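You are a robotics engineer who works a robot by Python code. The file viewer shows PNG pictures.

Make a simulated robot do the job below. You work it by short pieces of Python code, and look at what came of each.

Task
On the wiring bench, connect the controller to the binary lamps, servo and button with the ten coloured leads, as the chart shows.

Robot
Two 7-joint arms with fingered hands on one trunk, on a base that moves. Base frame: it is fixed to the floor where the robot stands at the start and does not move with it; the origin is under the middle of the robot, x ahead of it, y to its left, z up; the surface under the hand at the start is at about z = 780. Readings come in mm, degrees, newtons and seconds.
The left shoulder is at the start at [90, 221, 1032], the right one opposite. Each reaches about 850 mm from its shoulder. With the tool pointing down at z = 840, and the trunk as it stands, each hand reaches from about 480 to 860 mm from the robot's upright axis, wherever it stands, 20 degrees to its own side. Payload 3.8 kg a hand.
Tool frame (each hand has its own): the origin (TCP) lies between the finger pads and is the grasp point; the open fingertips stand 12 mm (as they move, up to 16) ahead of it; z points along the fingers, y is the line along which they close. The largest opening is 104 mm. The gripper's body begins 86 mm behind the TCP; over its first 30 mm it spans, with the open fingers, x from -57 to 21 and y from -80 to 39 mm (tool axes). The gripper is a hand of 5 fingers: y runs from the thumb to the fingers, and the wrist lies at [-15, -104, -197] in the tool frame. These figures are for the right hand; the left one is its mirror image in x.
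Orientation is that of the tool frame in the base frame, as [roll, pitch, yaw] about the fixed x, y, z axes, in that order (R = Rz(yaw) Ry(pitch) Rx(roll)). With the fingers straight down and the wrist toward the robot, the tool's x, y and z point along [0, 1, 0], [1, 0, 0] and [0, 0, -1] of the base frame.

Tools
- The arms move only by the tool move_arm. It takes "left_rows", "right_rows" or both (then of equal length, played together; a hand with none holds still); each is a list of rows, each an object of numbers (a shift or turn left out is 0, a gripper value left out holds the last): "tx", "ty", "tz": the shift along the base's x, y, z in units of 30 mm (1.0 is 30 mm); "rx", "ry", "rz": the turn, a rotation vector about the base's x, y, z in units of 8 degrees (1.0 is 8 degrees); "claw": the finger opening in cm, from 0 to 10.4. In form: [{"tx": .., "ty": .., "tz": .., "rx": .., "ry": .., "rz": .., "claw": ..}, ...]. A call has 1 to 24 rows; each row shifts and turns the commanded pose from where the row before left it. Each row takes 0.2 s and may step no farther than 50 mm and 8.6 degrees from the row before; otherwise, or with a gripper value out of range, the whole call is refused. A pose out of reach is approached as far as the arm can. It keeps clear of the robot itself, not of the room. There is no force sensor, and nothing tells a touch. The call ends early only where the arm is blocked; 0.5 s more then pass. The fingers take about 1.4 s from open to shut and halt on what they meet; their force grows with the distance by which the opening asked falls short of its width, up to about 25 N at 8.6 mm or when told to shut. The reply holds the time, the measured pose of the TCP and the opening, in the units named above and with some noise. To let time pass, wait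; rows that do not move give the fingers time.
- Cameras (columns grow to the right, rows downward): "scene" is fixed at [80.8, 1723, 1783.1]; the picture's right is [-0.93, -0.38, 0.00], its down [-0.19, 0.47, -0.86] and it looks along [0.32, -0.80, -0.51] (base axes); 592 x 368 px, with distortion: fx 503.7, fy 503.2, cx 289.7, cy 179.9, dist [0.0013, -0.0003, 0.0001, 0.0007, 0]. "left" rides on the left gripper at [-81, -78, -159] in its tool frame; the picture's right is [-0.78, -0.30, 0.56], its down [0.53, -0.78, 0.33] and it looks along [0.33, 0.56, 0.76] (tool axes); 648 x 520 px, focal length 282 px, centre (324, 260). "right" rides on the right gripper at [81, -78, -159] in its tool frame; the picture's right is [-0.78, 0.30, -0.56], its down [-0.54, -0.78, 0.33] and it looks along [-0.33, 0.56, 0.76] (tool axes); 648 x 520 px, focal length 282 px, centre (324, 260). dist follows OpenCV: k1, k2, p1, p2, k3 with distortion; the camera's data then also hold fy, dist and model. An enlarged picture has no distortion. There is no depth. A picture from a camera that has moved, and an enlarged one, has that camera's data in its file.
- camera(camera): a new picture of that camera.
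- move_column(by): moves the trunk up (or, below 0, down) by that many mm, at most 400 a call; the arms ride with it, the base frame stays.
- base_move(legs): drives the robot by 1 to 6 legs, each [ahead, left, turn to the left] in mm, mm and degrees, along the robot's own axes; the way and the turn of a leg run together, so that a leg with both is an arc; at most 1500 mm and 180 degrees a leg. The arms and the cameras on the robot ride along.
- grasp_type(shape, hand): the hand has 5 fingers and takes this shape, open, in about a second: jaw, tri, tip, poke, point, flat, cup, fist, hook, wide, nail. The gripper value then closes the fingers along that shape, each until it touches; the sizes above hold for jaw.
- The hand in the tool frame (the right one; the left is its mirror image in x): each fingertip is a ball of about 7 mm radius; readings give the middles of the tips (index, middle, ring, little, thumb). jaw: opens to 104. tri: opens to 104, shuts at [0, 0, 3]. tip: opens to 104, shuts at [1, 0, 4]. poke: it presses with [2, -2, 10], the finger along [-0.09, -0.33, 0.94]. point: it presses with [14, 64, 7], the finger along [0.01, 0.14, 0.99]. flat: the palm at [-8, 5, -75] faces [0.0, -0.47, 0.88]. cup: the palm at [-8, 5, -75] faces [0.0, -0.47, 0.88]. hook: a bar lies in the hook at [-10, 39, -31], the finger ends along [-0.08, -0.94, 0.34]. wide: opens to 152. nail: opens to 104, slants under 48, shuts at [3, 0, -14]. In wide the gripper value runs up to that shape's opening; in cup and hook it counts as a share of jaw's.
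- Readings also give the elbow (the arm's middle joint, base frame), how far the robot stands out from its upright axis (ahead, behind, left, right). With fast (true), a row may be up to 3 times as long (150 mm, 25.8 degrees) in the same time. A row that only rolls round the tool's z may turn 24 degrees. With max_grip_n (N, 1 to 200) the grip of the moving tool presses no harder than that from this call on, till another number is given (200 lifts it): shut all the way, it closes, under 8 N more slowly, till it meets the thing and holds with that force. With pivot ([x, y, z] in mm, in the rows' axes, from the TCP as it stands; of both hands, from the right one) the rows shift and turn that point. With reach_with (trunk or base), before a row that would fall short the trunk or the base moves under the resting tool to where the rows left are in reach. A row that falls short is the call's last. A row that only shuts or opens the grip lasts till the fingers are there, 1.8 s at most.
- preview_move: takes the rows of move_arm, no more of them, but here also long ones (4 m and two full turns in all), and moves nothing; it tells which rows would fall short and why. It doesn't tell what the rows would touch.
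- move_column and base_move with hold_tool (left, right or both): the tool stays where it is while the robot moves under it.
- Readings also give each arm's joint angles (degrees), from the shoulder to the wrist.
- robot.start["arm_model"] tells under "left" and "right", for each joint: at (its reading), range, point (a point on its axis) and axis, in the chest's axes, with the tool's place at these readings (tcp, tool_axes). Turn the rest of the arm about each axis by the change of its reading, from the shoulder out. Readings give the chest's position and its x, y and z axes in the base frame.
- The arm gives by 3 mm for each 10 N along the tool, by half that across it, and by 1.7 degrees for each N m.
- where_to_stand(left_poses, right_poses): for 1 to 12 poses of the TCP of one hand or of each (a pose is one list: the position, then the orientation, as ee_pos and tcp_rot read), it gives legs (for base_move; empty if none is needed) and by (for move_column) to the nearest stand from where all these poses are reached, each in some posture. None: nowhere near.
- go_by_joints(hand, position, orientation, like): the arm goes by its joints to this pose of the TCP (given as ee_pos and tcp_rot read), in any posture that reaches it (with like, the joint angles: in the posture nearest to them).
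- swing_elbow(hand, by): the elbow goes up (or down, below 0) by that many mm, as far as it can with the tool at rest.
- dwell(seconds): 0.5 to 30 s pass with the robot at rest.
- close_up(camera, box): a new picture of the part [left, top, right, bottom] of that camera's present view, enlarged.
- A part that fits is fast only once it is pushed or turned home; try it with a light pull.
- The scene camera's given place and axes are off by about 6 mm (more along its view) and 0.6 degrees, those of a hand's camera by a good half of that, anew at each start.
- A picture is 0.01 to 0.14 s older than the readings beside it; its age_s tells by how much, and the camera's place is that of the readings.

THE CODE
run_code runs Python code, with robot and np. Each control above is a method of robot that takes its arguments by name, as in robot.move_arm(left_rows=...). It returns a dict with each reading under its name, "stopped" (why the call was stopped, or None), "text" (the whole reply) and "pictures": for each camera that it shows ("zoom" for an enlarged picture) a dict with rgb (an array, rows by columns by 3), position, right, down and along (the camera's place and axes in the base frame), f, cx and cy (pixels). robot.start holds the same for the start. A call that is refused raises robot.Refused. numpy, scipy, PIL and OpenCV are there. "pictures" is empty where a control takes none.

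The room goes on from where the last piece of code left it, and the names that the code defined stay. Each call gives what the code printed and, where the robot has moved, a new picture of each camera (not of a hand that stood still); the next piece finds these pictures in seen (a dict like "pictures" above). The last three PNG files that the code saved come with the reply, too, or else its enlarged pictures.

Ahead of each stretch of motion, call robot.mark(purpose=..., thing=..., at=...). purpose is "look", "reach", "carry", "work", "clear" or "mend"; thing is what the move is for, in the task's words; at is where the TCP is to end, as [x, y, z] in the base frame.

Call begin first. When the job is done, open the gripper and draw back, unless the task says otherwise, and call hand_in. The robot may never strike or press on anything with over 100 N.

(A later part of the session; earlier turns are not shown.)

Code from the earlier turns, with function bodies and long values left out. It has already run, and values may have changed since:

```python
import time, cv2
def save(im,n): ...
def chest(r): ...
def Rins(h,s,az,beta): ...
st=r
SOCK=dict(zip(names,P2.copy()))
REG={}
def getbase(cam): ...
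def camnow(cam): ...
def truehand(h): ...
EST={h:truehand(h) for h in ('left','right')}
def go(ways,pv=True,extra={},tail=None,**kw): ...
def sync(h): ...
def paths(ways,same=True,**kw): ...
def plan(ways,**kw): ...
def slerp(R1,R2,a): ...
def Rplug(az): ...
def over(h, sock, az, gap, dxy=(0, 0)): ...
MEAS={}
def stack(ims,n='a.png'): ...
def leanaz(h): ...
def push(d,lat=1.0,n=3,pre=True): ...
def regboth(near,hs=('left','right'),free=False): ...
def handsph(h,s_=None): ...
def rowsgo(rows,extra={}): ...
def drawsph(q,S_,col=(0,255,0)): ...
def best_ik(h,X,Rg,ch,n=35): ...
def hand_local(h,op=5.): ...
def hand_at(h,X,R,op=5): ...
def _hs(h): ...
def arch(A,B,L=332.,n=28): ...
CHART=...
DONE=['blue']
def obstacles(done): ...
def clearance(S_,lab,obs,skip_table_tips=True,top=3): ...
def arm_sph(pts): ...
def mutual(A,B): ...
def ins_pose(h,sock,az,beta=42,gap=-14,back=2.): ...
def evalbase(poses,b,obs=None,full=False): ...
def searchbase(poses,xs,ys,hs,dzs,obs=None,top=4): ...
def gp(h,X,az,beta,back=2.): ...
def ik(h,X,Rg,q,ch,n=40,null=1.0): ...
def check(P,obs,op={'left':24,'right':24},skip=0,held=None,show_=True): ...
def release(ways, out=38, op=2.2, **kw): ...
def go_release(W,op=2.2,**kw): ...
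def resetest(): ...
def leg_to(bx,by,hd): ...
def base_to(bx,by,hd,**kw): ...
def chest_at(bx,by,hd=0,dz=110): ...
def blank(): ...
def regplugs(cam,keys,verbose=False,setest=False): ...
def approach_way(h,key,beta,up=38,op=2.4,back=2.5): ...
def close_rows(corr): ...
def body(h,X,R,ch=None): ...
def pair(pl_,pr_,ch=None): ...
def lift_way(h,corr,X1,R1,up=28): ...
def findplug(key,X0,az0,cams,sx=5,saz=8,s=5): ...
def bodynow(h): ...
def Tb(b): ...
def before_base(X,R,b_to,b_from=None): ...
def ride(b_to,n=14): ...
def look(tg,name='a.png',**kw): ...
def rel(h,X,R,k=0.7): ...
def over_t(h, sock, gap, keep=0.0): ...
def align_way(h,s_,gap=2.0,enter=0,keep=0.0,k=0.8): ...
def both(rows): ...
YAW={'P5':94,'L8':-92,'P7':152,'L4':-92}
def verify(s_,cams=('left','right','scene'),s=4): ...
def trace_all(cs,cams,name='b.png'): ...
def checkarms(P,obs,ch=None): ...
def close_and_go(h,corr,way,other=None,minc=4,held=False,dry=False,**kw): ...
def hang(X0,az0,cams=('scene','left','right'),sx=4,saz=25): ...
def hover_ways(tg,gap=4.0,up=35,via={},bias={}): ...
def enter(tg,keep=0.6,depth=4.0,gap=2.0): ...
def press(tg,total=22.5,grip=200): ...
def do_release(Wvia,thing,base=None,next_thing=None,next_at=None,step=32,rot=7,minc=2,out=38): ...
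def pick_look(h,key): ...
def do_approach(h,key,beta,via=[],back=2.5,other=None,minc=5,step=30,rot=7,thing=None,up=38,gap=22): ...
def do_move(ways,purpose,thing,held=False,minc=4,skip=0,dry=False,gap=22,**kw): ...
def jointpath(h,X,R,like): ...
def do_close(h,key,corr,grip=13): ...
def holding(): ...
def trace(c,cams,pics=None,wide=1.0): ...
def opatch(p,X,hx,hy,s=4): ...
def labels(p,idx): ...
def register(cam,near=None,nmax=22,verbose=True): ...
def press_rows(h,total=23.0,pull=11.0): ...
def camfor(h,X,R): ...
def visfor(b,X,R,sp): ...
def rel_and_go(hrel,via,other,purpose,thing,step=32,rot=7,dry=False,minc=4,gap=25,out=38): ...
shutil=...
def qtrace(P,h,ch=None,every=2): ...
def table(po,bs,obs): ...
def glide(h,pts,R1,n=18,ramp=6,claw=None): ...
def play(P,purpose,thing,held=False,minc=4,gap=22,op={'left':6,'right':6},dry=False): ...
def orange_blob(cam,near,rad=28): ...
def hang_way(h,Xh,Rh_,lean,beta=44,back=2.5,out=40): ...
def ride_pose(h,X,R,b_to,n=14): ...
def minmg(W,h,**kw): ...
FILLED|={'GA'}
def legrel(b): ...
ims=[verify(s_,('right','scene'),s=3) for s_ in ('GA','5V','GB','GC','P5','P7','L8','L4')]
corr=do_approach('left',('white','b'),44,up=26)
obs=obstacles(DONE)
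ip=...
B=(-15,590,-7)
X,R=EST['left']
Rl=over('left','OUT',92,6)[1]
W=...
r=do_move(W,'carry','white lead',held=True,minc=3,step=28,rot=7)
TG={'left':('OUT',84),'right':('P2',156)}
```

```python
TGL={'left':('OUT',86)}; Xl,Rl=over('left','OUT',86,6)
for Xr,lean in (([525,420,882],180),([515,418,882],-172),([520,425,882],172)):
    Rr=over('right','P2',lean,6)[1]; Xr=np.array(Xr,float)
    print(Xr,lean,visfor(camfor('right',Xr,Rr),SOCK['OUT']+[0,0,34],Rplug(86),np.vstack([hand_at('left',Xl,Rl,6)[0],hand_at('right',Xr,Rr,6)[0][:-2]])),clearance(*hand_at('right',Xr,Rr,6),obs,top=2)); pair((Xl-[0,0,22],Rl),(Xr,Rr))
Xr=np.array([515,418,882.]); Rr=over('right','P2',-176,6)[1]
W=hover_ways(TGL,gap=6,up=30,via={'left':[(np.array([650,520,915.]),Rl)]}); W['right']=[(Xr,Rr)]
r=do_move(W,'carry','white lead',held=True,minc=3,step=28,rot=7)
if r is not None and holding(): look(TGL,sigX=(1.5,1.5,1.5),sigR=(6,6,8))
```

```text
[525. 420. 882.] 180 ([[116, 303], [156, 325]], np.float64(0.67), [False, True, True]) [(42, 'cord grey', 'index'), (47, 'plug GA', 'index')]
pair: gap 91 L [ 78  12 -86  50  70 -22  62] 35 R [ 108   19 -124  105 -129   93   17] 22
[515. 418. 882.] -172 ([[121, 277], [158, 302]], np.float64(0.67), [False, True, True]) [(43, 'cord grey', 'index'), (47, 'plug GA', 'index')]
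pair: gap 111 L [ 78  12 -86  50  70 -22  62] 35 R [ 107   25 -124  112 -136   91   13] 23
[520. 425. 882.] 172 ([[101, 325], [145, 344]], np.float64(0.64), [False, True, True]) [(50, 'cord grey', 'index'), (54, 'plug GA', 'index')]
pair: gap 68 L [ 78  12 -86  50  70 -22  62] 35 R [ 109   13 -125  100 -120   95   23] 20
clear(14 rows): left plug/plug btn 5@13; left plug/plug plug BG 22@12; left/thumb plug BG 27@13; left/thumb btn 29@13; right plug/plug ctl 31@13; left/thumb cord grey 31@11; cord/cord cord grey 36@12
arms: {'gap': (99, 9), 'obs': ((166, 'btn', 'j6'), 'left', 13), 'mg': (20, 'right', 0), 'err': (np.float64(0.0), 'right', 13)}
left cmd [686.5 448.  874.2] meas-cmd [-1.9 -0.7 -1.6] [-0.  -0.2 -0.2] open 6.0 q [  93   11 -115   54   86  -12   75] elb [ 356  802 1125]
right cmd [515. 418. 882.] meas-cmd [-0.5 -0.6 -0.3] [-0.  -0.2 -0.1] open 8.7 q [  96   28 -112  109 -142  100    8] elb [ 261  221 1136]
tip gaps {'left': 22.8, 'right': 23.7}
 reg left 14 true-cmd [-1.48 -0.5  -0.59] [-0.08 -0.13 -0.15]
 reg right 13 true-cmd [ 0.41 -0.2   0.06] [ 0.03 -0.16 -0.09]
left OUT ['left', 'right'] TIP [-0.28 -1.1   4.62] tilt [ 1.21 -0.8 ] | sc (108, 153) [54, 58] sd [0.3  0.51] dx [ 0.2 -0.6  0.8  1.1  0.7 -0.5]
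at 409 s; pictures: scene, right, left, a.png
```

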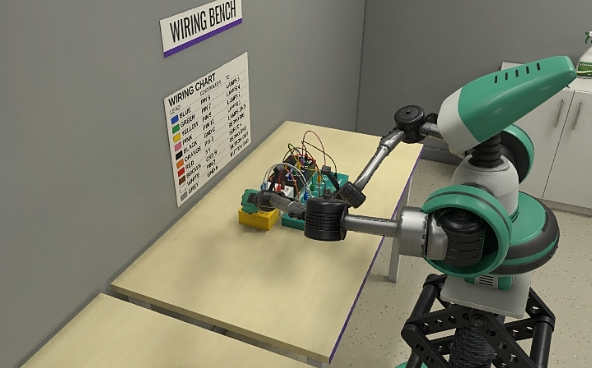

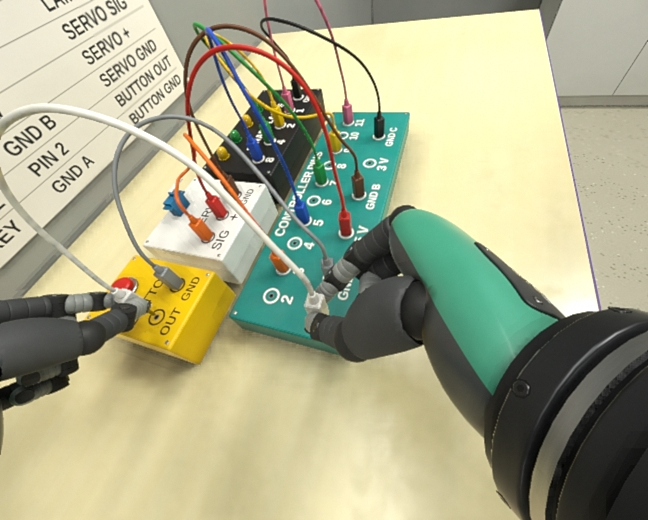

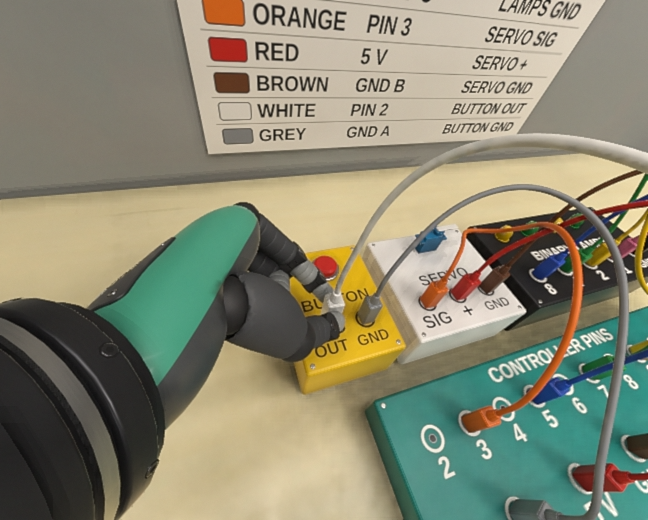

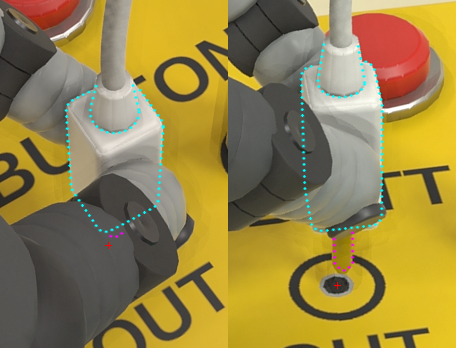

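```python
X,R=over_t('left','OUT',-16,0.5); c=clearance(*hand_at('left',X,R,6),obstacles(DONE),top=5); print(c)
if [a for a in c if a[1]=='BUTTON'][0][0]>8:
    enter(TGL,keep=0.5,depth=3.6)
    d=MEAS['left']['d']
    if np.hypot(d[0],d[1])<0.8 and d[2]<-1.8:
        shutil.copy('a.png','b.png'); press(TGL)
```

```text
[(7, 'btn', 'thumb'), (25, 'BUTTON', 'index'), (25, 'plug BG', 'index'), (37, 'cord grey', 'thumb'), (59, 'ctl', 'thumb')]
left cmd [687.  448.8 866. ] meas-cmd [ 0.2  0.7 -0.3] [-0.1 -0.2 -0.2] open 6.1 q [  92   11 -113   52   90  -13   69] elb [ 351  801 1116]
 reg left 16 true-cmd [-0.12 -0.2   0.22] [-0.2  -0.07 -0.1 ]
 reg right 14 true-cmd [ 0.47 -0.46  0.09] [ 0.03 -0.11 -0.07]
left OUT ['left', 'right'] TIP [ 0.3  -0.16 -2.8 ] tilt [-1.05 -1.09] | sc (109, 159) [58, 62] sd [0.28 0.49] dx [ 0.1  0.1 -0.  -1.6  0.7  0.1]
left cmd [686.7 448.4 854.3] meas-cmd [0.6 0.7 0.3] [-0.2 -0.3 -0.1] open 5.1 q [  90   10 -111   50   90  -13   67] elb [ 351  798 1104]
 reg left 16 true-cmd [0.36 0.38 1.65] [-0.25 -0.13 -0.11]
 reg right 14 true-cmd [ 0.33 -0.48  0.2 ] [ 0.02 -0.13 -0.08]
left OUT ['left', 'right'] TIP [  0.58  -0.35 -11.9 ] tilt [-0.36 -1.15] | sc (111, 159) [56, 66] sd [0.24 0.48] dx [ 0.4  0.2 -1.1  0.6 -0.   1.5]
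at 413 s; pictures: scene, left, b.png, a.png
```

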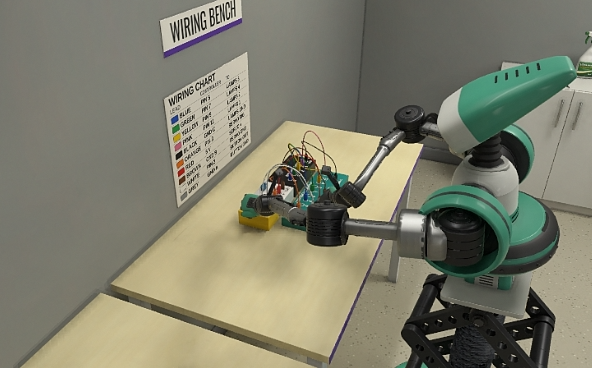

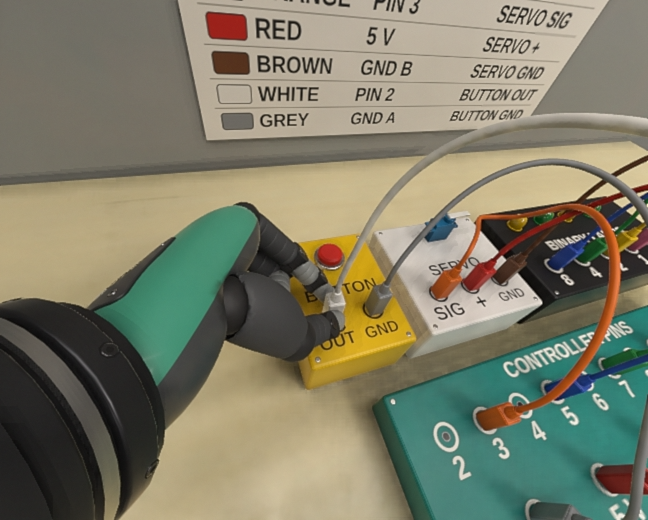

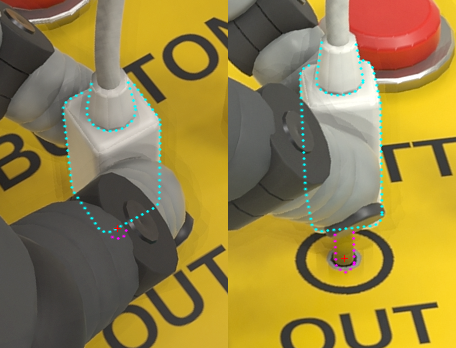

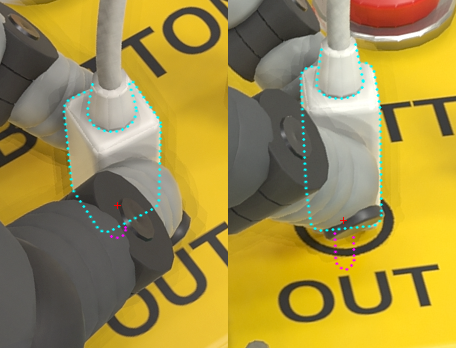

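```python
robot.mark(purpose='work',thing='white lead plug lifted clear of BUTTON OUT, to be pressed home again',at=(EST['left'][0]+[0,0,17]).tolist())
rowsgo({'left_rows':[{'tx':-0.4/30,'ty':0.2/30,'tz':3.5/30}]+[{'tz':3.5/30}]*4})
holding(); look(TGL,sigX=(1.5,1.5,3),sigR=(5,5,8))
```

```text
left cmd [686.3 448.6 871.8] meas-cmd [1.2 0.5 0.1] [-0.2 -0.2 -0. ] open 4.1 q [  92   12 -112   52   88  -14   70] elb [ 356  804 1117]
tip gaps {'left': 22.4, 'right': 23.8}
 reg left 15 true-cmd [0.8  0.12 1.17] [-0.2  -0.13 -0.09]
 reg right 13 true-cmd [ 0.24 -0.12  0.14] [ 0.03 -0.11 -0.06]
left OUT ['left', 'right'] TIP [ 2.88 -0.92  4.69] tilt [ 3.46 -1.41] | sc (112, 158) [62, 71] sd [0.2  0.47] dx [ 0.3 -0.4  0.5  3.8 -0.2  5.8]
at 415 s; pictures: scene, left, a.png
```

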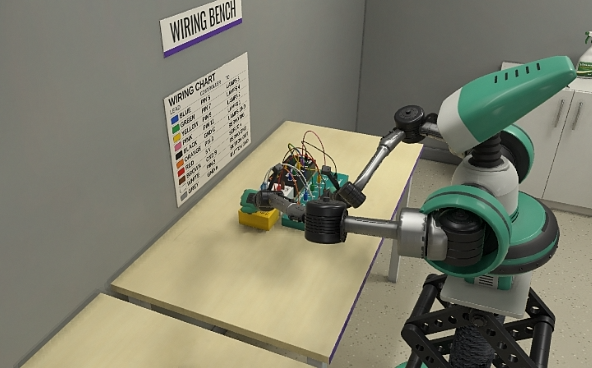

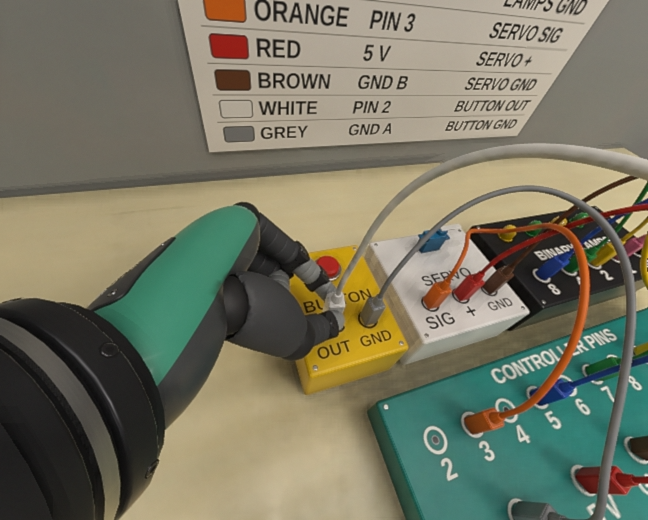

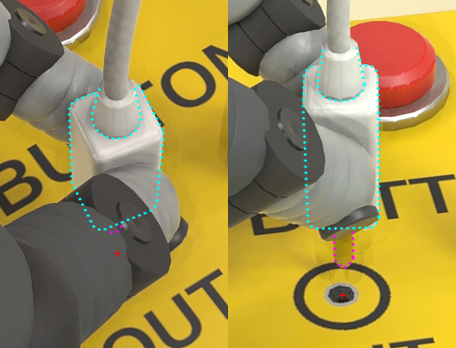

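```python
enter(TGL,keep=0.15,depth=3.6,gap=2.5)
```

```text
left cmd [685.2 448.9 863.8] meas-cmd [0.8 0.3 1.2] [-0.  -0.2 -0. ] open 4.9 q [  90   10 -108   49   94  -19   62] elb [ 352  797 1111]
 reg left 17 true-cmd [0.84 0.05 1.05] [-0.03 -0.03 -0.04]
 reg right 13 true-cmd [ 0.31 -0.17  0.12] [ 0.03 -0.11 -0.07]
left OUT ['left', 'right'] TIP [-0.04  0.07 -3.11] tilt [-0.3   0.62] | sc (114, 161) [59, 61] sd [0.19 0.57] dx [ 0.2 -0.3 -0.5 -0.8 -0.5 -1.3]
at 417 s; pictures: scene, left, a.png
```

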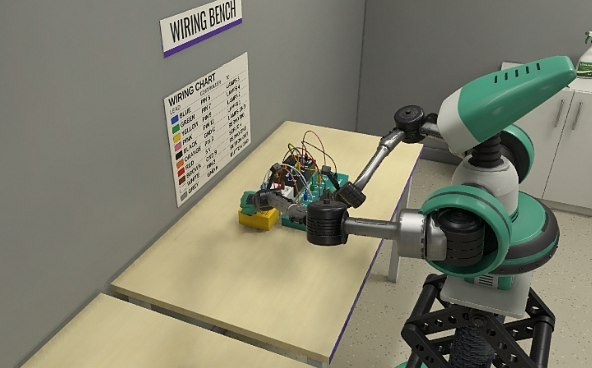

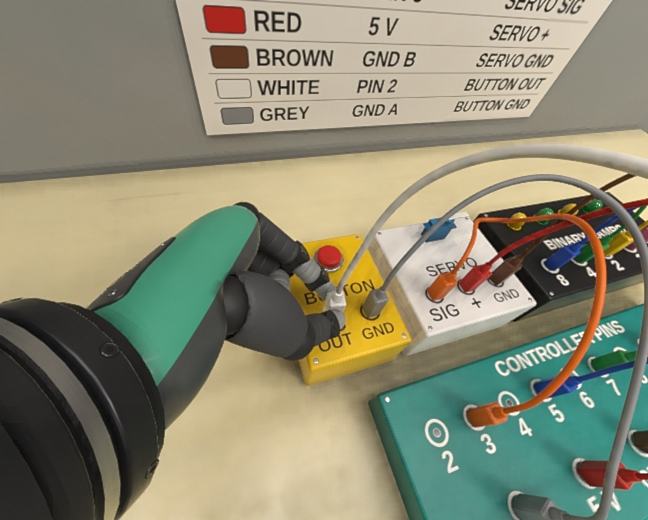

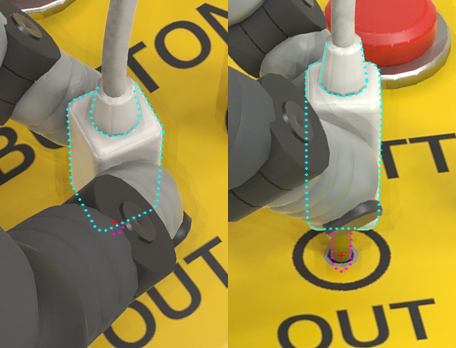

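```python
def press_only(h,s_,total=23.5,rest=16.0):
    rows=press_rows(h,total)[:-4]+[{'tz':(total-rest)/30}]
    robot.mark(purpose='work',thing='plug pressed home in '+s_,at=(EST[h][0]-[0,0,12]).tolist()); rowsgo({h+'_rows':rows},extra={'max_grip_n':200})
    look({h:(s_,0)},sigX=(1.2,1,2),sigR=(4,4,8))
press_only('left','OUT')
```

```text
left cmd [685.1 449.1 850.9] meas-cmd [ 0.8 -0.3  2.3] [-0.  -0.3 -0. ] open 4.3 q [  88   10 -107   48   94  -18   61] elb [ 354  792 1102]
 reg left 17 true-cmd [1.67 0.   2.21] [-0.13 -0.3   0.04]
 reg right 12 true-cmd [ 0.45 -0.22 -0.28] [ 0.01 -0.1  -0.08]
left OUT ['left', 'right'] TIP [  0.46  -0.29 -13.9 ] tilt [-1.06 -0.73] | sc (98, 161) [55, 51] sd [0.31 0.56] dx [ -0.2  -0.1  -0.9  -1.    1.3 -12.3]
at 419 s; pictures: scene, left, a.png
```

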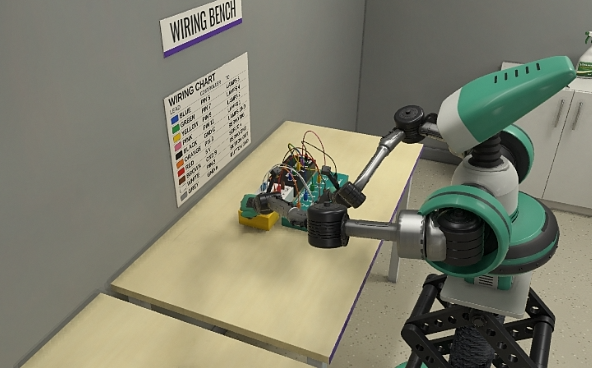

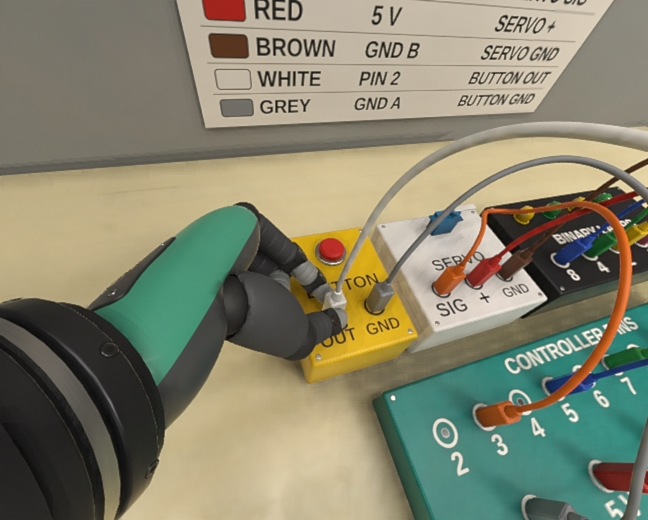

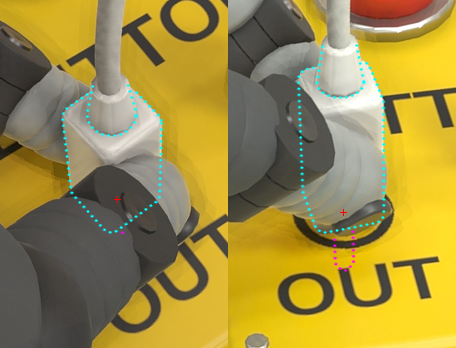

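```python
def pull(h,s_,up=4.6,down=3.0):
    robot.mark(purpose='work',thing='light pull on the plug in '+s_,at=(EST[h][0]+[0,0,up-down]).tolist())
    rowsgo({h+'_rows':[{'tz':up/30},{'tx':0.0},{'tz':-down/30}]}); look({h:(s_,0)},sigX=(1.2,1,2),sigR=(4,4,8))
pull('left','OUT')
```

```text
left cmd [685.1 449.1 852.5] meas-cmd [1.2 0.2 1.1] [-0.  -0.2  0. ] open 4.0 q [  88   10 -107   47   94  -18   60] elb [ 354  792 1102]
 reg left 16 true-cmd [ 1.2  -0.15  1.18] [-0.04 -0.21 -0.  ]
 reg right 12 true-cmd [ 0.34 -0.31  0.41] [ 0.01 -0.14 -0.08]
left OUT ['left', 'right'] TIP [  0.15  -0.23 -13.81] tilt [-0.81 -1.2 ] | sc (106, 161) [58, 53] sd [0.29 0.62] dx [-0.4 -0.1  0.5  0.3  0.6  2. ]
at 419 s; pictures: scene, a.png
```

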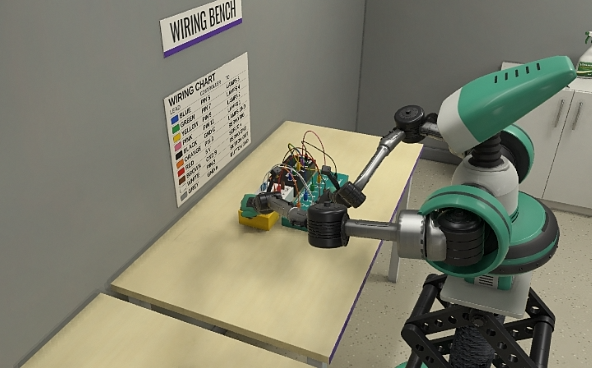

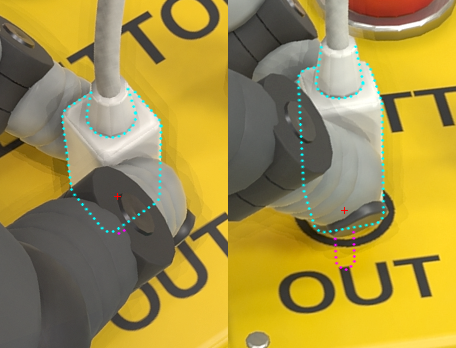

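```python
FILLED|={'OUT'}; YAW['OUT']=86
obs=obstacles(DONE); ch=chest(st)
for lean in (165,158,150):
    Xr,Rr=over('right','P2',lean,6); print(lean,clearance(*hand_at('right',Xr-[0,0,21],Rr,6),obs,top=4))
    qr,err,mg,ptr=ik('right',Xr,Rr,np.array(st['right_joint angles'],float),ch,n=40,null=0.3); Rs=np.vstack([hand_at('right',Xr,Rr,6)[0],arm_sph(ptr)[0]])
    for Xw,ll in (([690,590,920],85),([760,560,920],85),([780,520,920],100),([800,500,900],110),([790,480,930],120),([720,640,860],80)):
        Xw=np.array(Xw,float); Rw=Rins('left',-1,ll,44); b=camfor('left',Xw,Rw)
        q,err,mg,pts=ik('left',Xw,Rw,np.array(st['left_joint angles'],float),ch,n=40,null=0.3)
        sp=np.vstack([hand_at('left',Xw,Rw,22)[0][:-2],Rs]); Ls=np.vstack([hand_at('left',Xw,Rw,22)[0],arm_sph(pts)[0]])
        print('   ',Xw,ll,visfor(b,SOCK['P2']+[0,0,34],Rplug(lean),sp),visfor(camnow('scene'),SOCK['P2']+[0,0,34],Rplug(lean),np.vstack([Rs,Ls]))[1:],round(mg),round(err),'gap',round(mutual(Ls,Rs)))
blank()
```

```text
165 [(7, 'cord grey', 'index'), (7, 'plug P3', 'index'), (8, 'ctl', 'index'), (9, 'plug GA', 'middle')]
    [690. 590. 920.] 85 ([[567, 367], [529, 382]], np.float64(0.55), [False, True, True]) (np.float64(0.3), [True, True, True]) 58 0 gap 132
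    [760. 560. 920.] 85 ([[621, 474], [567, 476]], np.float64(0.7), [False, True, True]) (np.float64(0.0), [False, False, False]) 16 0 gap 142
    [780. 520. 920.] 100 ([[605, 664], [538, 627]], np.float64(0.76), [False, True, True]) (np.float64(0.0), [False, False, False]) 22 0 gap 96
    [800. 500. 900.] 110 ([[598, 908], [510, 791]], np.float64(0.76), [False, True, True]) (np.float64(0.0), [False, False, False]) 13 39 gap 41
    [790. 480. 930.] 120 ([[413, 844], [379, 756]], np.float64(0.82), [False, True, True]) (np.float64(0.3), [True, True, True]) 9 1 gap 27
    [720. 640. 860.] 80 ([[686, 325], [626, 348]], np.float64(0.55), [True, True, True]) (np.float64(0.3), [True, True, True]) 38 0 gap 173
158 [(8, 'ctl', 'index'), (9, 'plug P3', 'index'), (12, 'cord grey', 'index'), (13, 'plug GA', 'middle')]
    [690. 590. 920.] 85 ([[567, 367], [529, 382]], np.float64(0.48), [False, True, True]) (np.float64(0.0), [False, False, False]) 58 0 gap 114
    [760. 560. 920.] 85 ([[621, 474], [567, 476]], np.float64(0.64), [False, True, True]) (np.float64(0.0), [False, False, False]) 16 0 gap 126
    [780. 520. 920.] 100 ([[605, 664], [538, 627]], np.float64(0.73), [False, False, True]) (np.float64(0.0), [False, False, False]) 22 0 gap 79
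    [800. 500. 900.] 110 ([[598, 908], [510, 791]], np.float64(0.76), [False, True, True]) (np.float64(0.0), [False, False, False]) 13 39 gap 23
    [790. 480. 930.] 120 ([[413, 844], [379, 756]], np.float64(0.82), [False, False, True]) (np.float64(0.0), [False, False, False]) 9 1 gap 13
    [720. 640. 860.] 80 ([[686, 325], [626, 348]], np.float64(0.45), [True, True, True]) (np.float64(0.0), [False, False, False]) 38 0 gap 152
150 [(8, 'ctl', 'index'), (12, 'plug P3', 'index'), (17, 'cord grey', 'index'), (17, 'plug GA', 'middle')]
    [690. 590. 920.] 85 ([[567, 367], [529, 382]], np.float64(0.42), [False, False, True]) (np.float64(0.0), [False, False, False]) 58 0 gap 93
    [760. 560. 920.] 85 ([[621, 474], [567, 476]], np.float64(0.61), [False, True, True]) (np.float64(0.0), [False, False, False]) 16 0 gap 110
    [780. 520. 920.] 100 ([[605, 664], [538, 627]], np.float64(0.7), [False, False, True]) (np.float64(0.0), [False, False, False]) 22 0 gap 58
    [800. 500. 900.] 110 ([[598, 908], [510, 791]], np.float64(0.73), [False, False, True]) (np.float64(0.0), [False, False, False]) 13 39 gap 4
    [790. 480. 930.] 120 ([[413, 844], [379, 756]], np.float64(0.76), [False, False, False]) (np.float64(0.0), [False, False, False]) 9 1 gap 1
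    [720. 640. 860.] 80 ([[686, 325], [626, 348]], np.float64(0.36), [True, True, True]) (np.float64(0.0), [False, False, False]) 38 0 gap 129
at 419 s; pictures: a.png
```

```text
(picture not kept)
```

```python
TGR={'right':('P2',159)}
Xr,Rr=over('right','P2',159,6); Xr=Xr-[0.3,0,0.5]
Xw=np.array([692,605,885.]); Rw=Rins('left',-1,85,44)
print(visfor(camfor('left',Xw,Rw),SOCK['P2']+[0,0,34],Rplug(159),np.vstack([hand_at('left',Xw,Rw,22)[0][:-2],hand_at('right',Xr,Rr,6)[0]])))
other={'right':[(EST['right'][0]+[6,2,0],slerp(EST['right'][1],Rr,0.15),None,3),(Xr+[-16,10,24],Rr,None,5),(Xr+[0,0,8],Rr,None,2),(Xr,Rr,None,2)]}
r=rel_and_go(['left'],{'left':[(Xw,Rw)]},other,'carry','white lead plug to PIN 2')
if r is not None:
    look(TGR,sigX=(1.5,1.5,1.5),sigR=(6,6,8)); save(verify('OUT'),'b.png')
```

```text
([[615, 349], [567, 368]], np.float64(0.52), [True, True, True])
clear(13 rows): right/index plug P3 9@11; right/index cord grey 10@10; right/index cord orange 10@10; left/index btn 16@1; left/index BUTTON 28@1; right/index plug GA 32@6; left/index plug BG 36@1
arms: {'gap': (65, 7), 'obs': ((149, 'cord orange', 'j6'), 'right', 11), 'mg': (19, 'right', 8), 'err': (np.float64(0.0), 'right', 12)}
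14 []
left cmd [692. 605. 885.] meas-cmd [ 0.4  1.2 -1.4] [0.1 0.1 0.2] open 24.1 q [ 85  36 -93  65 109 -24  30] elb [ 326  928 1100]
right cmd [586.6 392.3 855.1] meas-cmd [ 1.6 -0.3 -1.2] [0.  0.1 0.1] open 9.9 q [  91   11 -109   72 -131  102   11] elb [ 293  307 1114]
 reg left 8 true-cmd [0.07 1.25 0.08] [-0.04  0.2   0.21]
 reg right 11 true-cmd [ 1.07 -0.04 -0.52] [0.06 0.11 0.06]
right P2 ['left', 'right'] TIP [2.33 2.54 5.71] tilt [2.35 5.41] | sc (109, 157) [61, 66] sd [0.28 0.37] dx [ 0.4 -0.1 -0.6  5.9  0.2  3.4]
OUT ['left', 'right', 'scene'] tip [ -0.1   0.2 -14. ] tilt [-0.1 -0.7] yaw 89 (234, 354)
at 424 s; pictures: scene, right, left, a.png, b.png
```

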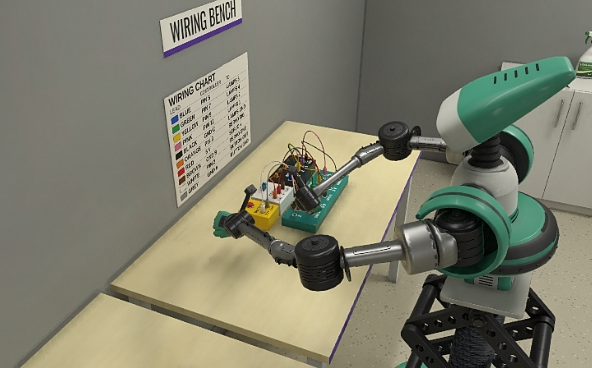

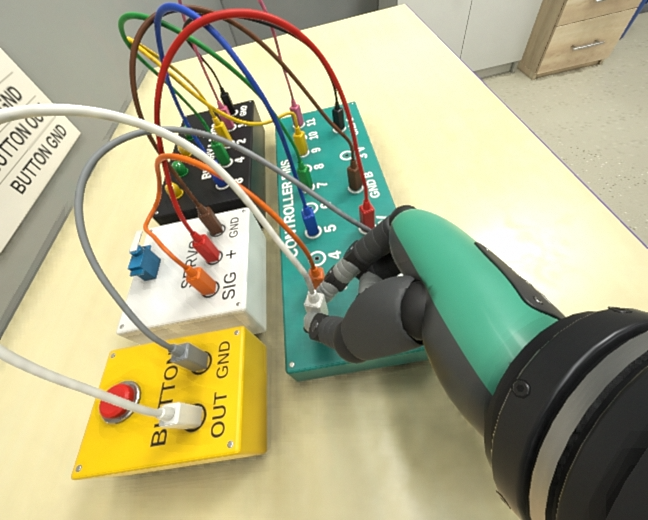

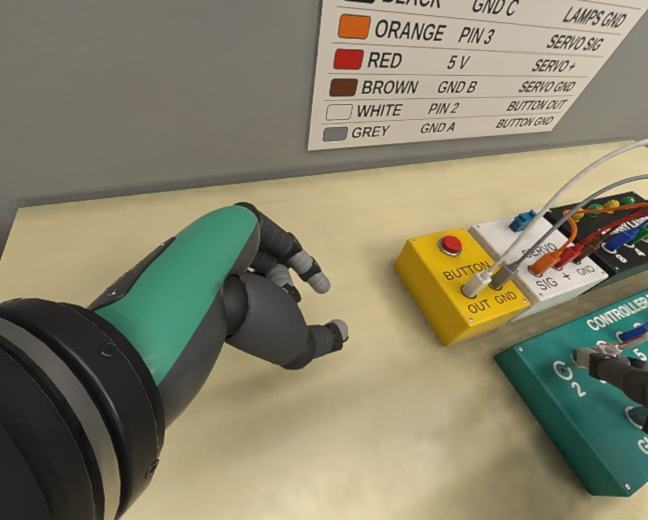

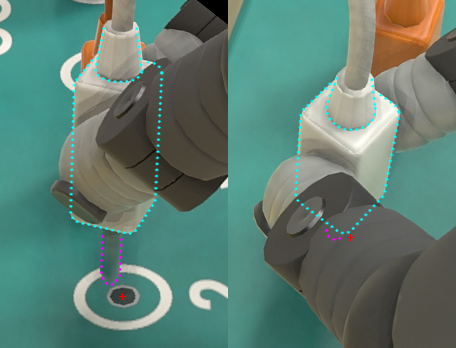

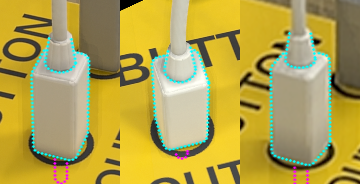

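```python
W={'right':align_way('right','P2',3.5,0,keep=0.3,k=0.9)}
print(clearance(*hand_at('right',W['right'][0][0]-[0,0,18],W['right'][0][1],6),obstacles(DONE),top=5))
robot.mark(purpose='carry',thing='white lead plug over PIN 2',at=W['right'][-1][0].tolist())
if go(W,step=2.5,rot=2.0,extra={'max_grip_n':200}): holding(); look(TGR,sigX=(1.2,1.2,1.2),sigR=(5,5,8))
```

```text
[(9, 'ctl', 'index'), (9, 'plug P3', 'index'), (13, 'cord grey', 'index'), (13, 'plug GA', 'middle'), (18, 'cord orange', 'index')]
right cmd [585.3 392.  853. ] meas-cmd [ 0.1 -0.2  0. ] [-0.1  0.1  0.3] open 8.3 q [  91    8 -111   69 -131  103   10] elb [ 297  317 1110]
tip gaps {'left': 38.1, 'right': 20.7}
 reg left 9 true-cmd [0.12 1.02 0.11] [-0.    0.2   0.23]
 reg right 10 true-cmd [ 0.75 -0.38 -0.03] [ 0.19 -0.01  0.17]
right P2 ['left', 'right'] TIP [-0.17 -3.05  3.9 ] tilt [ 0.13 -3.1 ] | sc (99, 143) [48, 55] sd [0.42 0.68] dx [ 0.5  0.3  0.1 -4.8  1.2 -4.3]
at 425 s; pictures: scene, right, a.png
```

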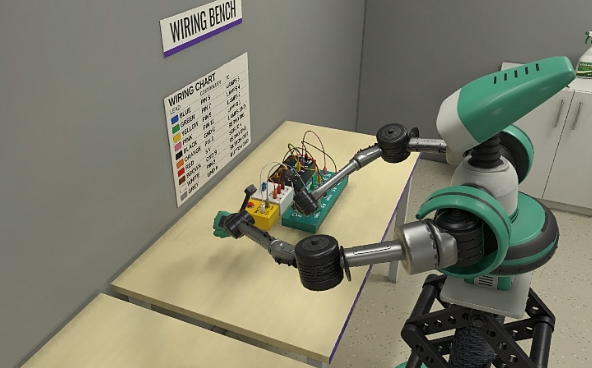

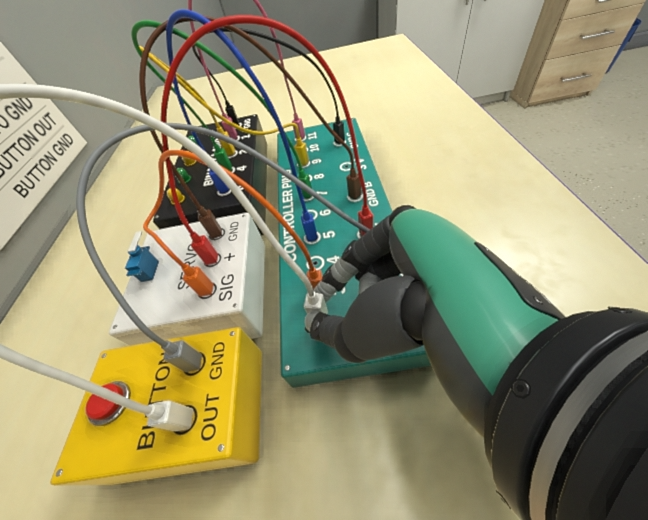

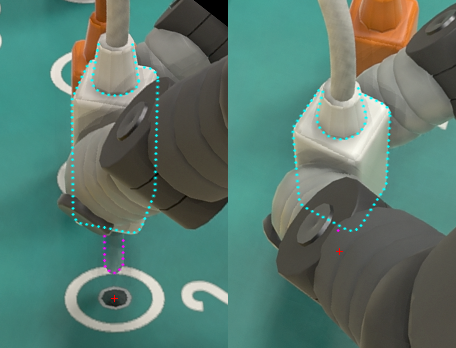

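```python
REG.clear(); look(TGR,sigX=(1.2,1.2,1.2),sigR=(4,4,8)); shutil.copy('a.png','b.png')
t_=robot.preview_move(right_rows=[{'tz':-4/30}]*8)['text']; sh=[l for l in t_.split('\n') if 'short' in l]; print(sh)
if not sh: enter(TGR,keep=0.4,depth=3.4,gap=2.5)
```

```text
reg left 9 true-cmd [0.12 1.02 0.1 ] [-0.    0.2   0.23]
 reg right 10 true-cmd [ 0.78 -0.38 -0.08] [ 0.17 -0.01  0.16]
right P2 ['left', 'right'] TIP [-0.17 -3.02  3.96] tilt [ 0.08 -3.17] | sc (99, 143) [54, 54] sd [0.33 0.63] dx [-0.  -0.1 -0.1 -0.1 -0.  -0.1]
[]
right cmd [585.6 393.9 845.7] meas-cmd [ 0.8 -0.5 -0.7] [-0.3  0.2  0.2] open 9.0 q [  90    9 -110   69 -131  102   10] elb [ 294  320 1107]
 reg left 9 true-cmd [0.03 0.97 0.16] [-0.01  0.19  0.23]
 reg right 10 true-cmd [ 0.4  -0.88  0.19] [-0.2   0.26  0.15]
right P2 ['left', 'right'] TIP [-0.11 -0.36 -2.63] tilt [ 0.56 -0.26] | sc (104, 145) [51, 63] sd [0.33 0.64] dx [ 0.1  0.3 -0.5  1.6  0.3 -1.3]
at 426 s; pictures: scene, right, b.png, a.png
```

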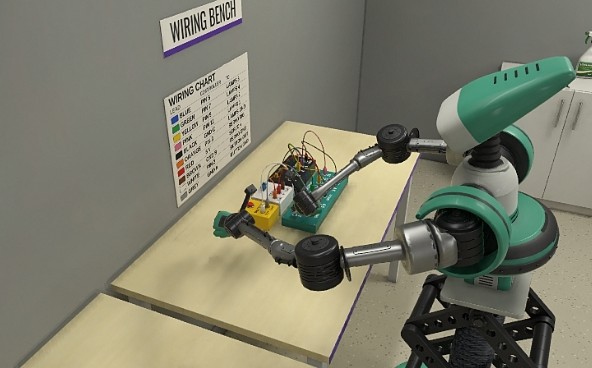

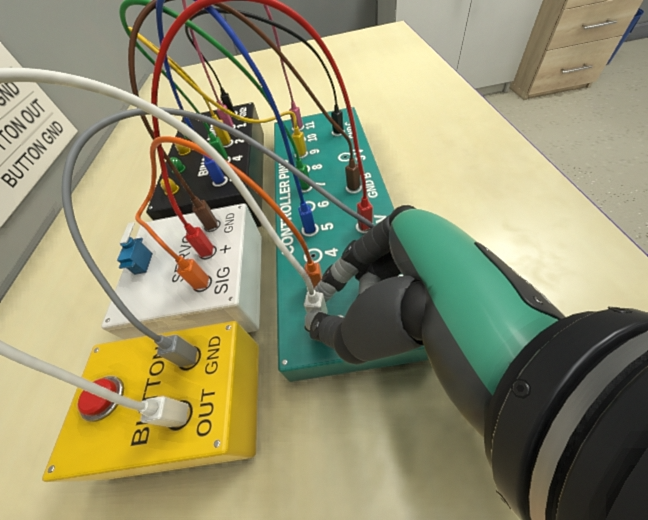

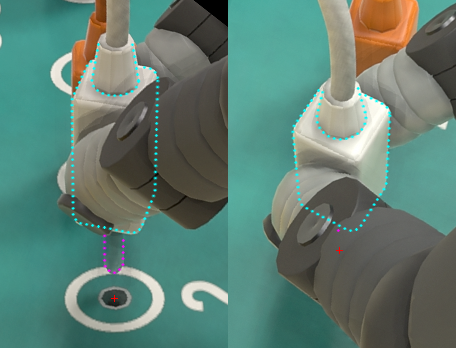

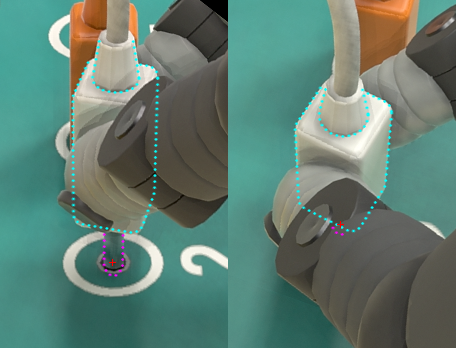

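```python
press(TGR,total=23)
```

```text
right cmd [585.8 393.8 832.8] meas-cmd [-0.   0.1  0.9] [-0.1 -0.1 -0.2] open 8.4 q [  89    8 -111   67 -131  101   10] elb [ 298  322 1101]
 reg left 8 true-cmd [-0.26  1.    0.48] [0.   0.15 0.23]
 reg right 10 true-cmd [ 0.61 -0.15  1.28] [-0.08 -0.05 -0.19]
right P2 ['left', 'right'] TIP [ -0.16  -0.45 -13.8 ] tilt [ 0.04 -1.59] | sc (96, 146) [53, 61] sd [0.39 0.7 ] dx [-0.1  0.1 -0.6 -1.7 -0.2  6.1]
at 429 s; pictures: scene, right, a.png
```

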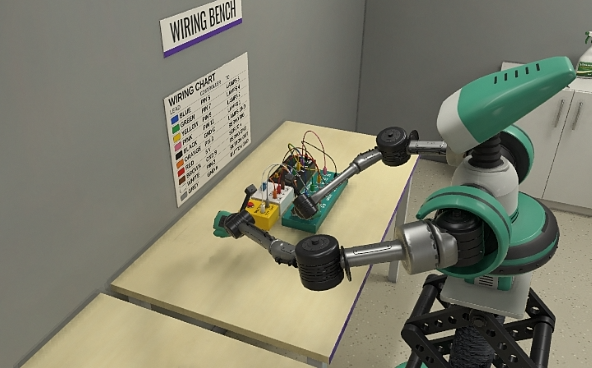

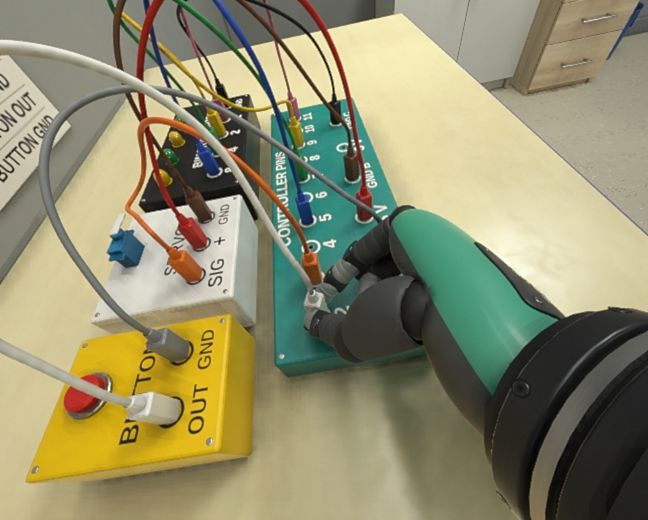

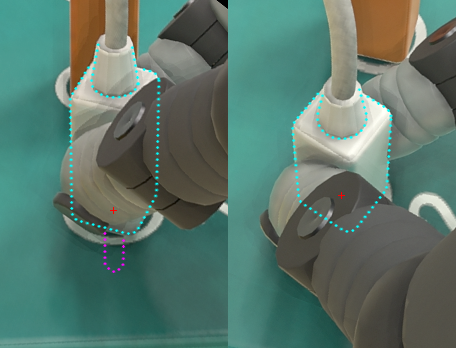

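```python
DONE.append('white'); FILLED|={'P2'}; YAW['P2']=159
obs=obstacles(DONE)
X,R=EST['right']; Re=Rins('right',-1,-150,36)
W={'right':[(X-R[:,2]*40+[0,2,4],R,1.9,3),(np.array([480,440,915.]),slerp(R,Re,0.4),3.0),(np.array([415,390,945.]),Re,4.0)],
   'left':[(np.array([540,660,965.]),Rins('left',-1,100,40),4.0)]}
P=paths(W,step=28,rot=7); o=check(P,obs,op={'left':30,'right':19},skip=1); w=checkarms(P,obs); o2=check({h:v[5:] for h,v in P.items()},obs,op={'left':40,'right':40})
print(minmg(W,'right',step=28,rot=7),minmg(W,'left',step=28,rot=7))
rows=plan(W,step=28,rot=7); print([round(r.get('claw',-1),1) for r in rows['right_rows']])
rows['right_rows']=[{'claw':1.9}]+rows['right_rows']; rows['left_rows']=[{'tx':0.0}]+rows['left_rows']
sh=[l for l in robot.preview_move(**rows)['text'].split('\n') if 'short' in l]; print(sh); blank()
```

```text
clear(13 rows): right/index plug P2 9@1; right/index cord grey 14@1; right/index cord white 15@1; right/index plug GA 20@2; right/index ctl 70@5; left/index table 99@1; right/index table 99@8
arms: {'gap': (99, 3), 'obs': ((128, 'cord white', 'j6'), 'right', 0), 'mg': (1, 'right', 12), 'err': (np.float64(0.0), 'right', 12)}
clear(8 rows): right/index cord grey 51@0; right/index plug GA 57@0; right/index ctl 70@0; left/index table 99@0; right/index table 99@3; right/index cord red 122@6; hands/  130@0
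(1, np.float64(0.0), array([ 125,   53, -130,  143, -144,   83,  -15]), []) (22, np.float64(0.0), array([ 68,  66, -66, 122,  47, -49,  95]), [])
[1.9, 1.9, 1.9, 3.0, 3.0, 3.0, 3.0, 4.0, 4.0, 4.0, 4.0, 4.0, 4.0]
[]
at 429 s; pictures: scene, a.png
```

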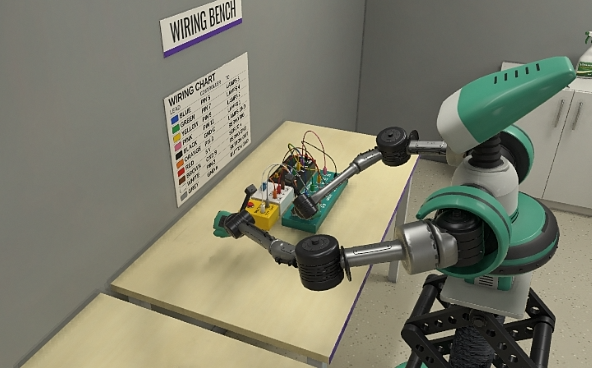

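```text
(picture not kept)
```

```python
Re=Rins('right',-1,-172,24)
W['right']=[(X-R[:,2]*40+[0,2,4],R,1.9,3),(np.array([490,440,915.]),slerp(R,Re,0.4),1.9),(np.array([420,430,945.]),Re,5.0)]
W['left']=[(np.array([560,680,965.]),Rins('left',-1,100,40),5.0)]
P=paths(W,step=28,rot=7); o=check(P,obs,op={'left':50,'right':19},skip=1); w=checkarms(P,obs); o2=check({h:v[7:] for h,v in P.items()},obs,op={'left':50,'right':50})
rows=plan(W,step=28,rot=7); rows['right_rows']=[{'claw':1.9}]+rows['right_rows']; rows['left_rows']=[{'tx':0.0}]+rows['left_rows']
sh=[l for l in robot.preview_move(**rows)['text'].split('\n') if 'short' in l]; print(sh)
if not sh and o[0][1][0]>5 and o2[0][1][0]>15 and w['gap'][0]>30 and w['mg'][0]>8:
    robot.mark(purpose='clear',thing='white lead plug in PIN 2',at=[420,430,945]); rowsgo(rows)
    regboth(SOCK['P4'])
    ims=[verify(s_,s=3) for c in ('white','grey','orange','red','brown') for s_ in CHART[c]]
    save(np.hstack([i[:,:180] for i in ims]),'a.png')
```

```text
clear(11 rows): right/index plug P2 10@1; right/index cord grey 14@1; right/index cord white 15@1; right/index plug GA 20@2; right/index ctl 89@6; left/index table 99@1; right/index table 99@7
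arms: {'gap': (102, 3), 'obs': ((128, 'cord white', 'j6'), 'right', 0), 'mg': (16, 'right', 0), 'err': (np.float64(0.0), 'right', 10)}
clear(4 rows): right/index cord grey 92@0; right/index plug GA 98@0; left/index table 99@0; right/index table 99@0; right/index ctl 130@2; hands/  135@0; left/index btn 216@0
[]
left cmd [560. 680. 965.] meas-cmd [ 1.7  1.4 -0.3] [-0.2 -0.2 -0. ] open 48.9 q [ 105   68 -107  118   52  -36  101] elb [ 230 1051 1164]
right cmd [420. 430. 945.] meas-cmd [ 0.8  1.3 -2.4] [-0.3 -0.   0.2] open 49.2 q [ 120   28 -117  125 -110  100   -3] elb [ 250  225 1246]
 reg left 13 true-cmd [1.53 1.23 0.47] [-0.17 -0.16 -0.05]
 reg right 14 true-cmd [ 0.49  1.26 -1.22] [-0.32  0.02  0.19]
P2 ['left', 'right'] tip [ -0.2   0.3 -13.9] tilt [ 0.4 -0.3] yaw 156 (147, 235)
OUT ['left', 'right', 'scene'] tip [ -0.1   0.1 -14. ] tilt [-0.1 -0.6] yaw 90 (189, 318)
GA ['left', 'right', 'scene'] tip [ -0.    0.2 -14. ] tilt [0.6 0.7] yaw -161 (188, 310)
BG ['left', 'right', 'scene'] tip [ -0.  -0. -14.] tilt [-0.2  0.3] yaw 90 (244, 367)
P3 ['left', 'right'] tip [ -0.3   0.2 -14.2] tilt [0.2 0.3] yaw 178 (146, 231)
SIG ['left', 'right', 'scene'] tip [  0.1  -0.3 -14.1] tilt [-0.3 -0.8] yaw 87 (228, 371)
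5V ['right', 'scene'] tip [  0.4  -0.6 -15.4] tilt [0.4 1.7] yaw -168 (150, 229)
S+ ['left', 'right', 'scene'] tip [  0.   -0.1 -14. ] tilt [-0.4  0.2] yaw 91 (219, 367)
GB ['right', 'scene'] tip [  0.4  -0.8 -14.9] tilt [-0.4  1.1] yaw -143 (146, 230)
SG ['left', 'right', 'scene'] tip [  0.3  -0.1 -14. ] tilt [ 0.3 -0.4] yaw 100 (204, 368)
at 433 s; pictures: scene, right, left, a.png
```

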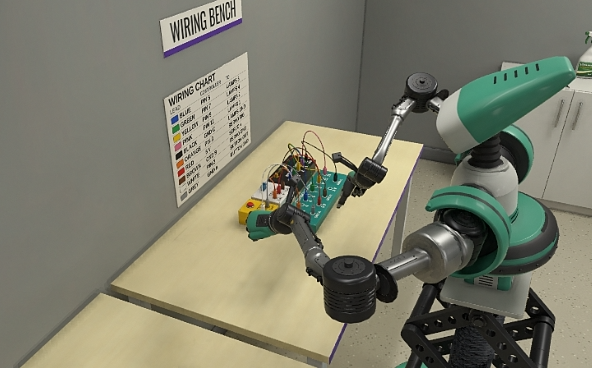

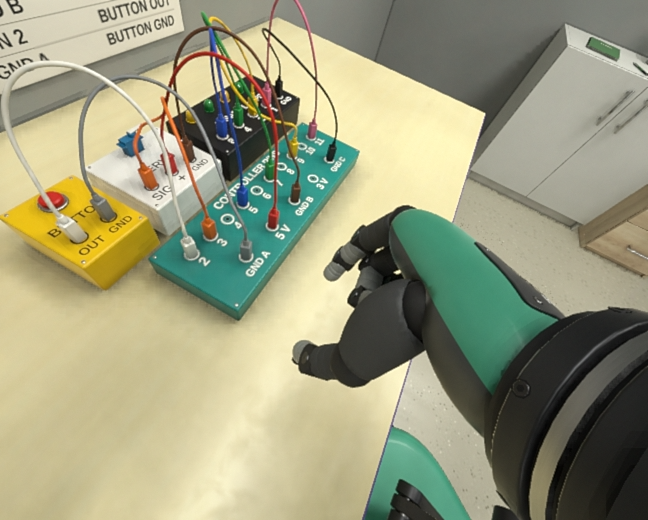

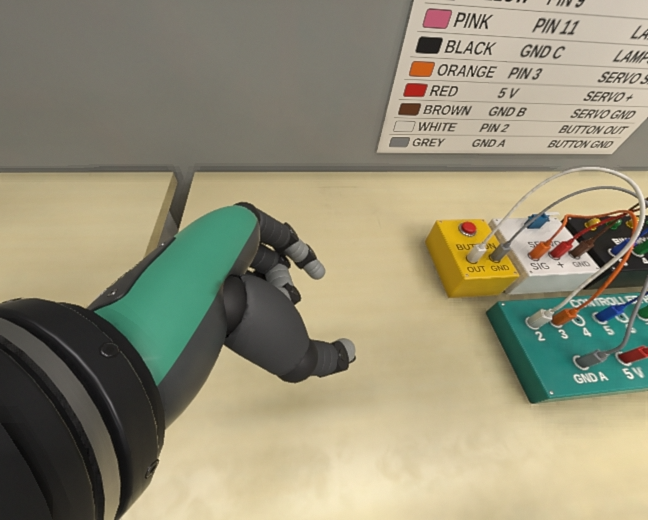

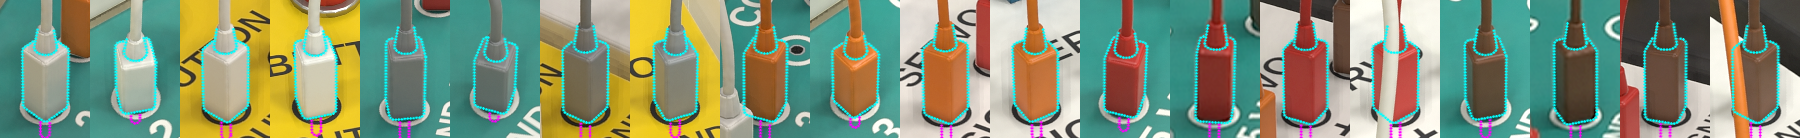

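```python
ims=[verify(s_,s=3) for c in ('blue','green','yellow','pink','black') for s_ in CHART[c]]
save(np.hstack([i[:,:180] for i in ims]),'a.png')
a=robot.close_up(camera='right',box=[0,0,380,330])['pictures']['zoom']['rgb']; b=robot.close_up(camera='scene',box=[150,45,260,215])['pictures']['zoom']['rgb']; c=robot.close_up(camera='scene',box=[232,125,360,240])['pictures']['zoom']['rgb']
H=640; save(np.hstack([cv2.resize(i,(int(i.shape[1]*H/i.shape[0]),H),interpolation=cv2.INTER_CUBIC) for i in (a,b,c)]),'b.png')
print(CHART)
```

```text
P5 ['left', 'right', 'scene'] tip [ -0.4   0.3 -14. ] tilt [-0.8  0.6] yaw 96 (185, 350)
L8 ['left', 'right'] tip [ -0.3   0.7 -14. ] tilt [-0.7  1.5] yaw -86 (114, 276)
P7 ['right', 'scene'] tip [ -0.5   2.5 -14.1] tilt [-0.9  3. ] yaw 137 (105, 236)
L4 ['right', 'scene'] tip [  0.6  -0.4 -14.3] tilt [0.8 0.2] yaw -93 (96, 206)
P9 ['right', 'scene'] tip [  0.5  -0.3 -14.5] tilt [ 1.6 -0. ] yaw 145 (89, 237)
L2 ['right', 'scene'] tip [ -0.3   1.3 -14.6] tilt [-2.   3.6] yaw -94 (92, 241)
P11 ['right', 'scene'] tip [  0.3  -0.9 -15.1] tilt [-0.3  0.1] yaw 142 (131, 241)
L1 ['right', 'scene'] tip [  0.2   0.  -14.3] tilt [0.6 0.7] yaw -93 (92, 241)
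GC ['right', 'scene'] tip [  0.2   0.1 -14.4] tilt [0.9 0.5] yaw 125 (123, 238)
LG ['right', 'scene'] tip [  0.2  -0.6 -14.6] tilt [-0.1  0.1] yaw -84 (109, 242)
{'blue': ('P5', 'L8'), 'green': ('P7', 'L4'), 'yellow': ('P9', 'L2'), 'pink': ('P11', 'L1'), 'black': ('GC', 'LG'), 'orange': ('P3', 'SIG'), 'red': ('5V', 'S+'), 'brown': ('GB', 'SG'), 'white': ('P2', 'OUT'), 'grey': ('GA', 'BG')}
at 433 s; pictures: a.png
```

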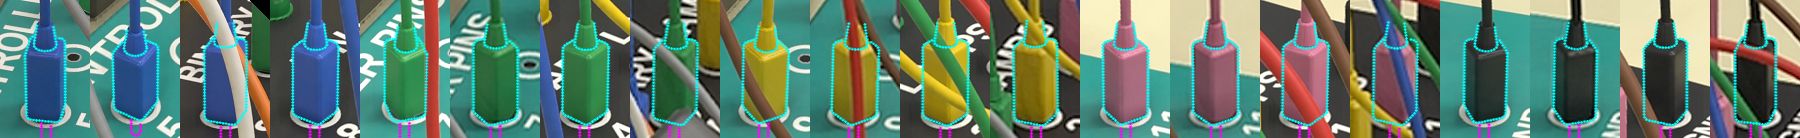

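View b.png

```text
The path b.png is not an absolute path, it should start with `/`. Maybe you meant /b.png?
```

```python
from PIL import Image
import os
H=560; Image.fromarray(np.hstack([cv2.resize(i,(int(i.shape[1]*H/i.shape[0]),H),interpolation=cv2.INTER_CUBIC) for i in (a,b,c)])).save('final.png'); print(os.path.abspath('final.png'))
```

```text
/workdir/runs/start0/final.png
at 433 s; pictures: none, as the robot has not moved
```

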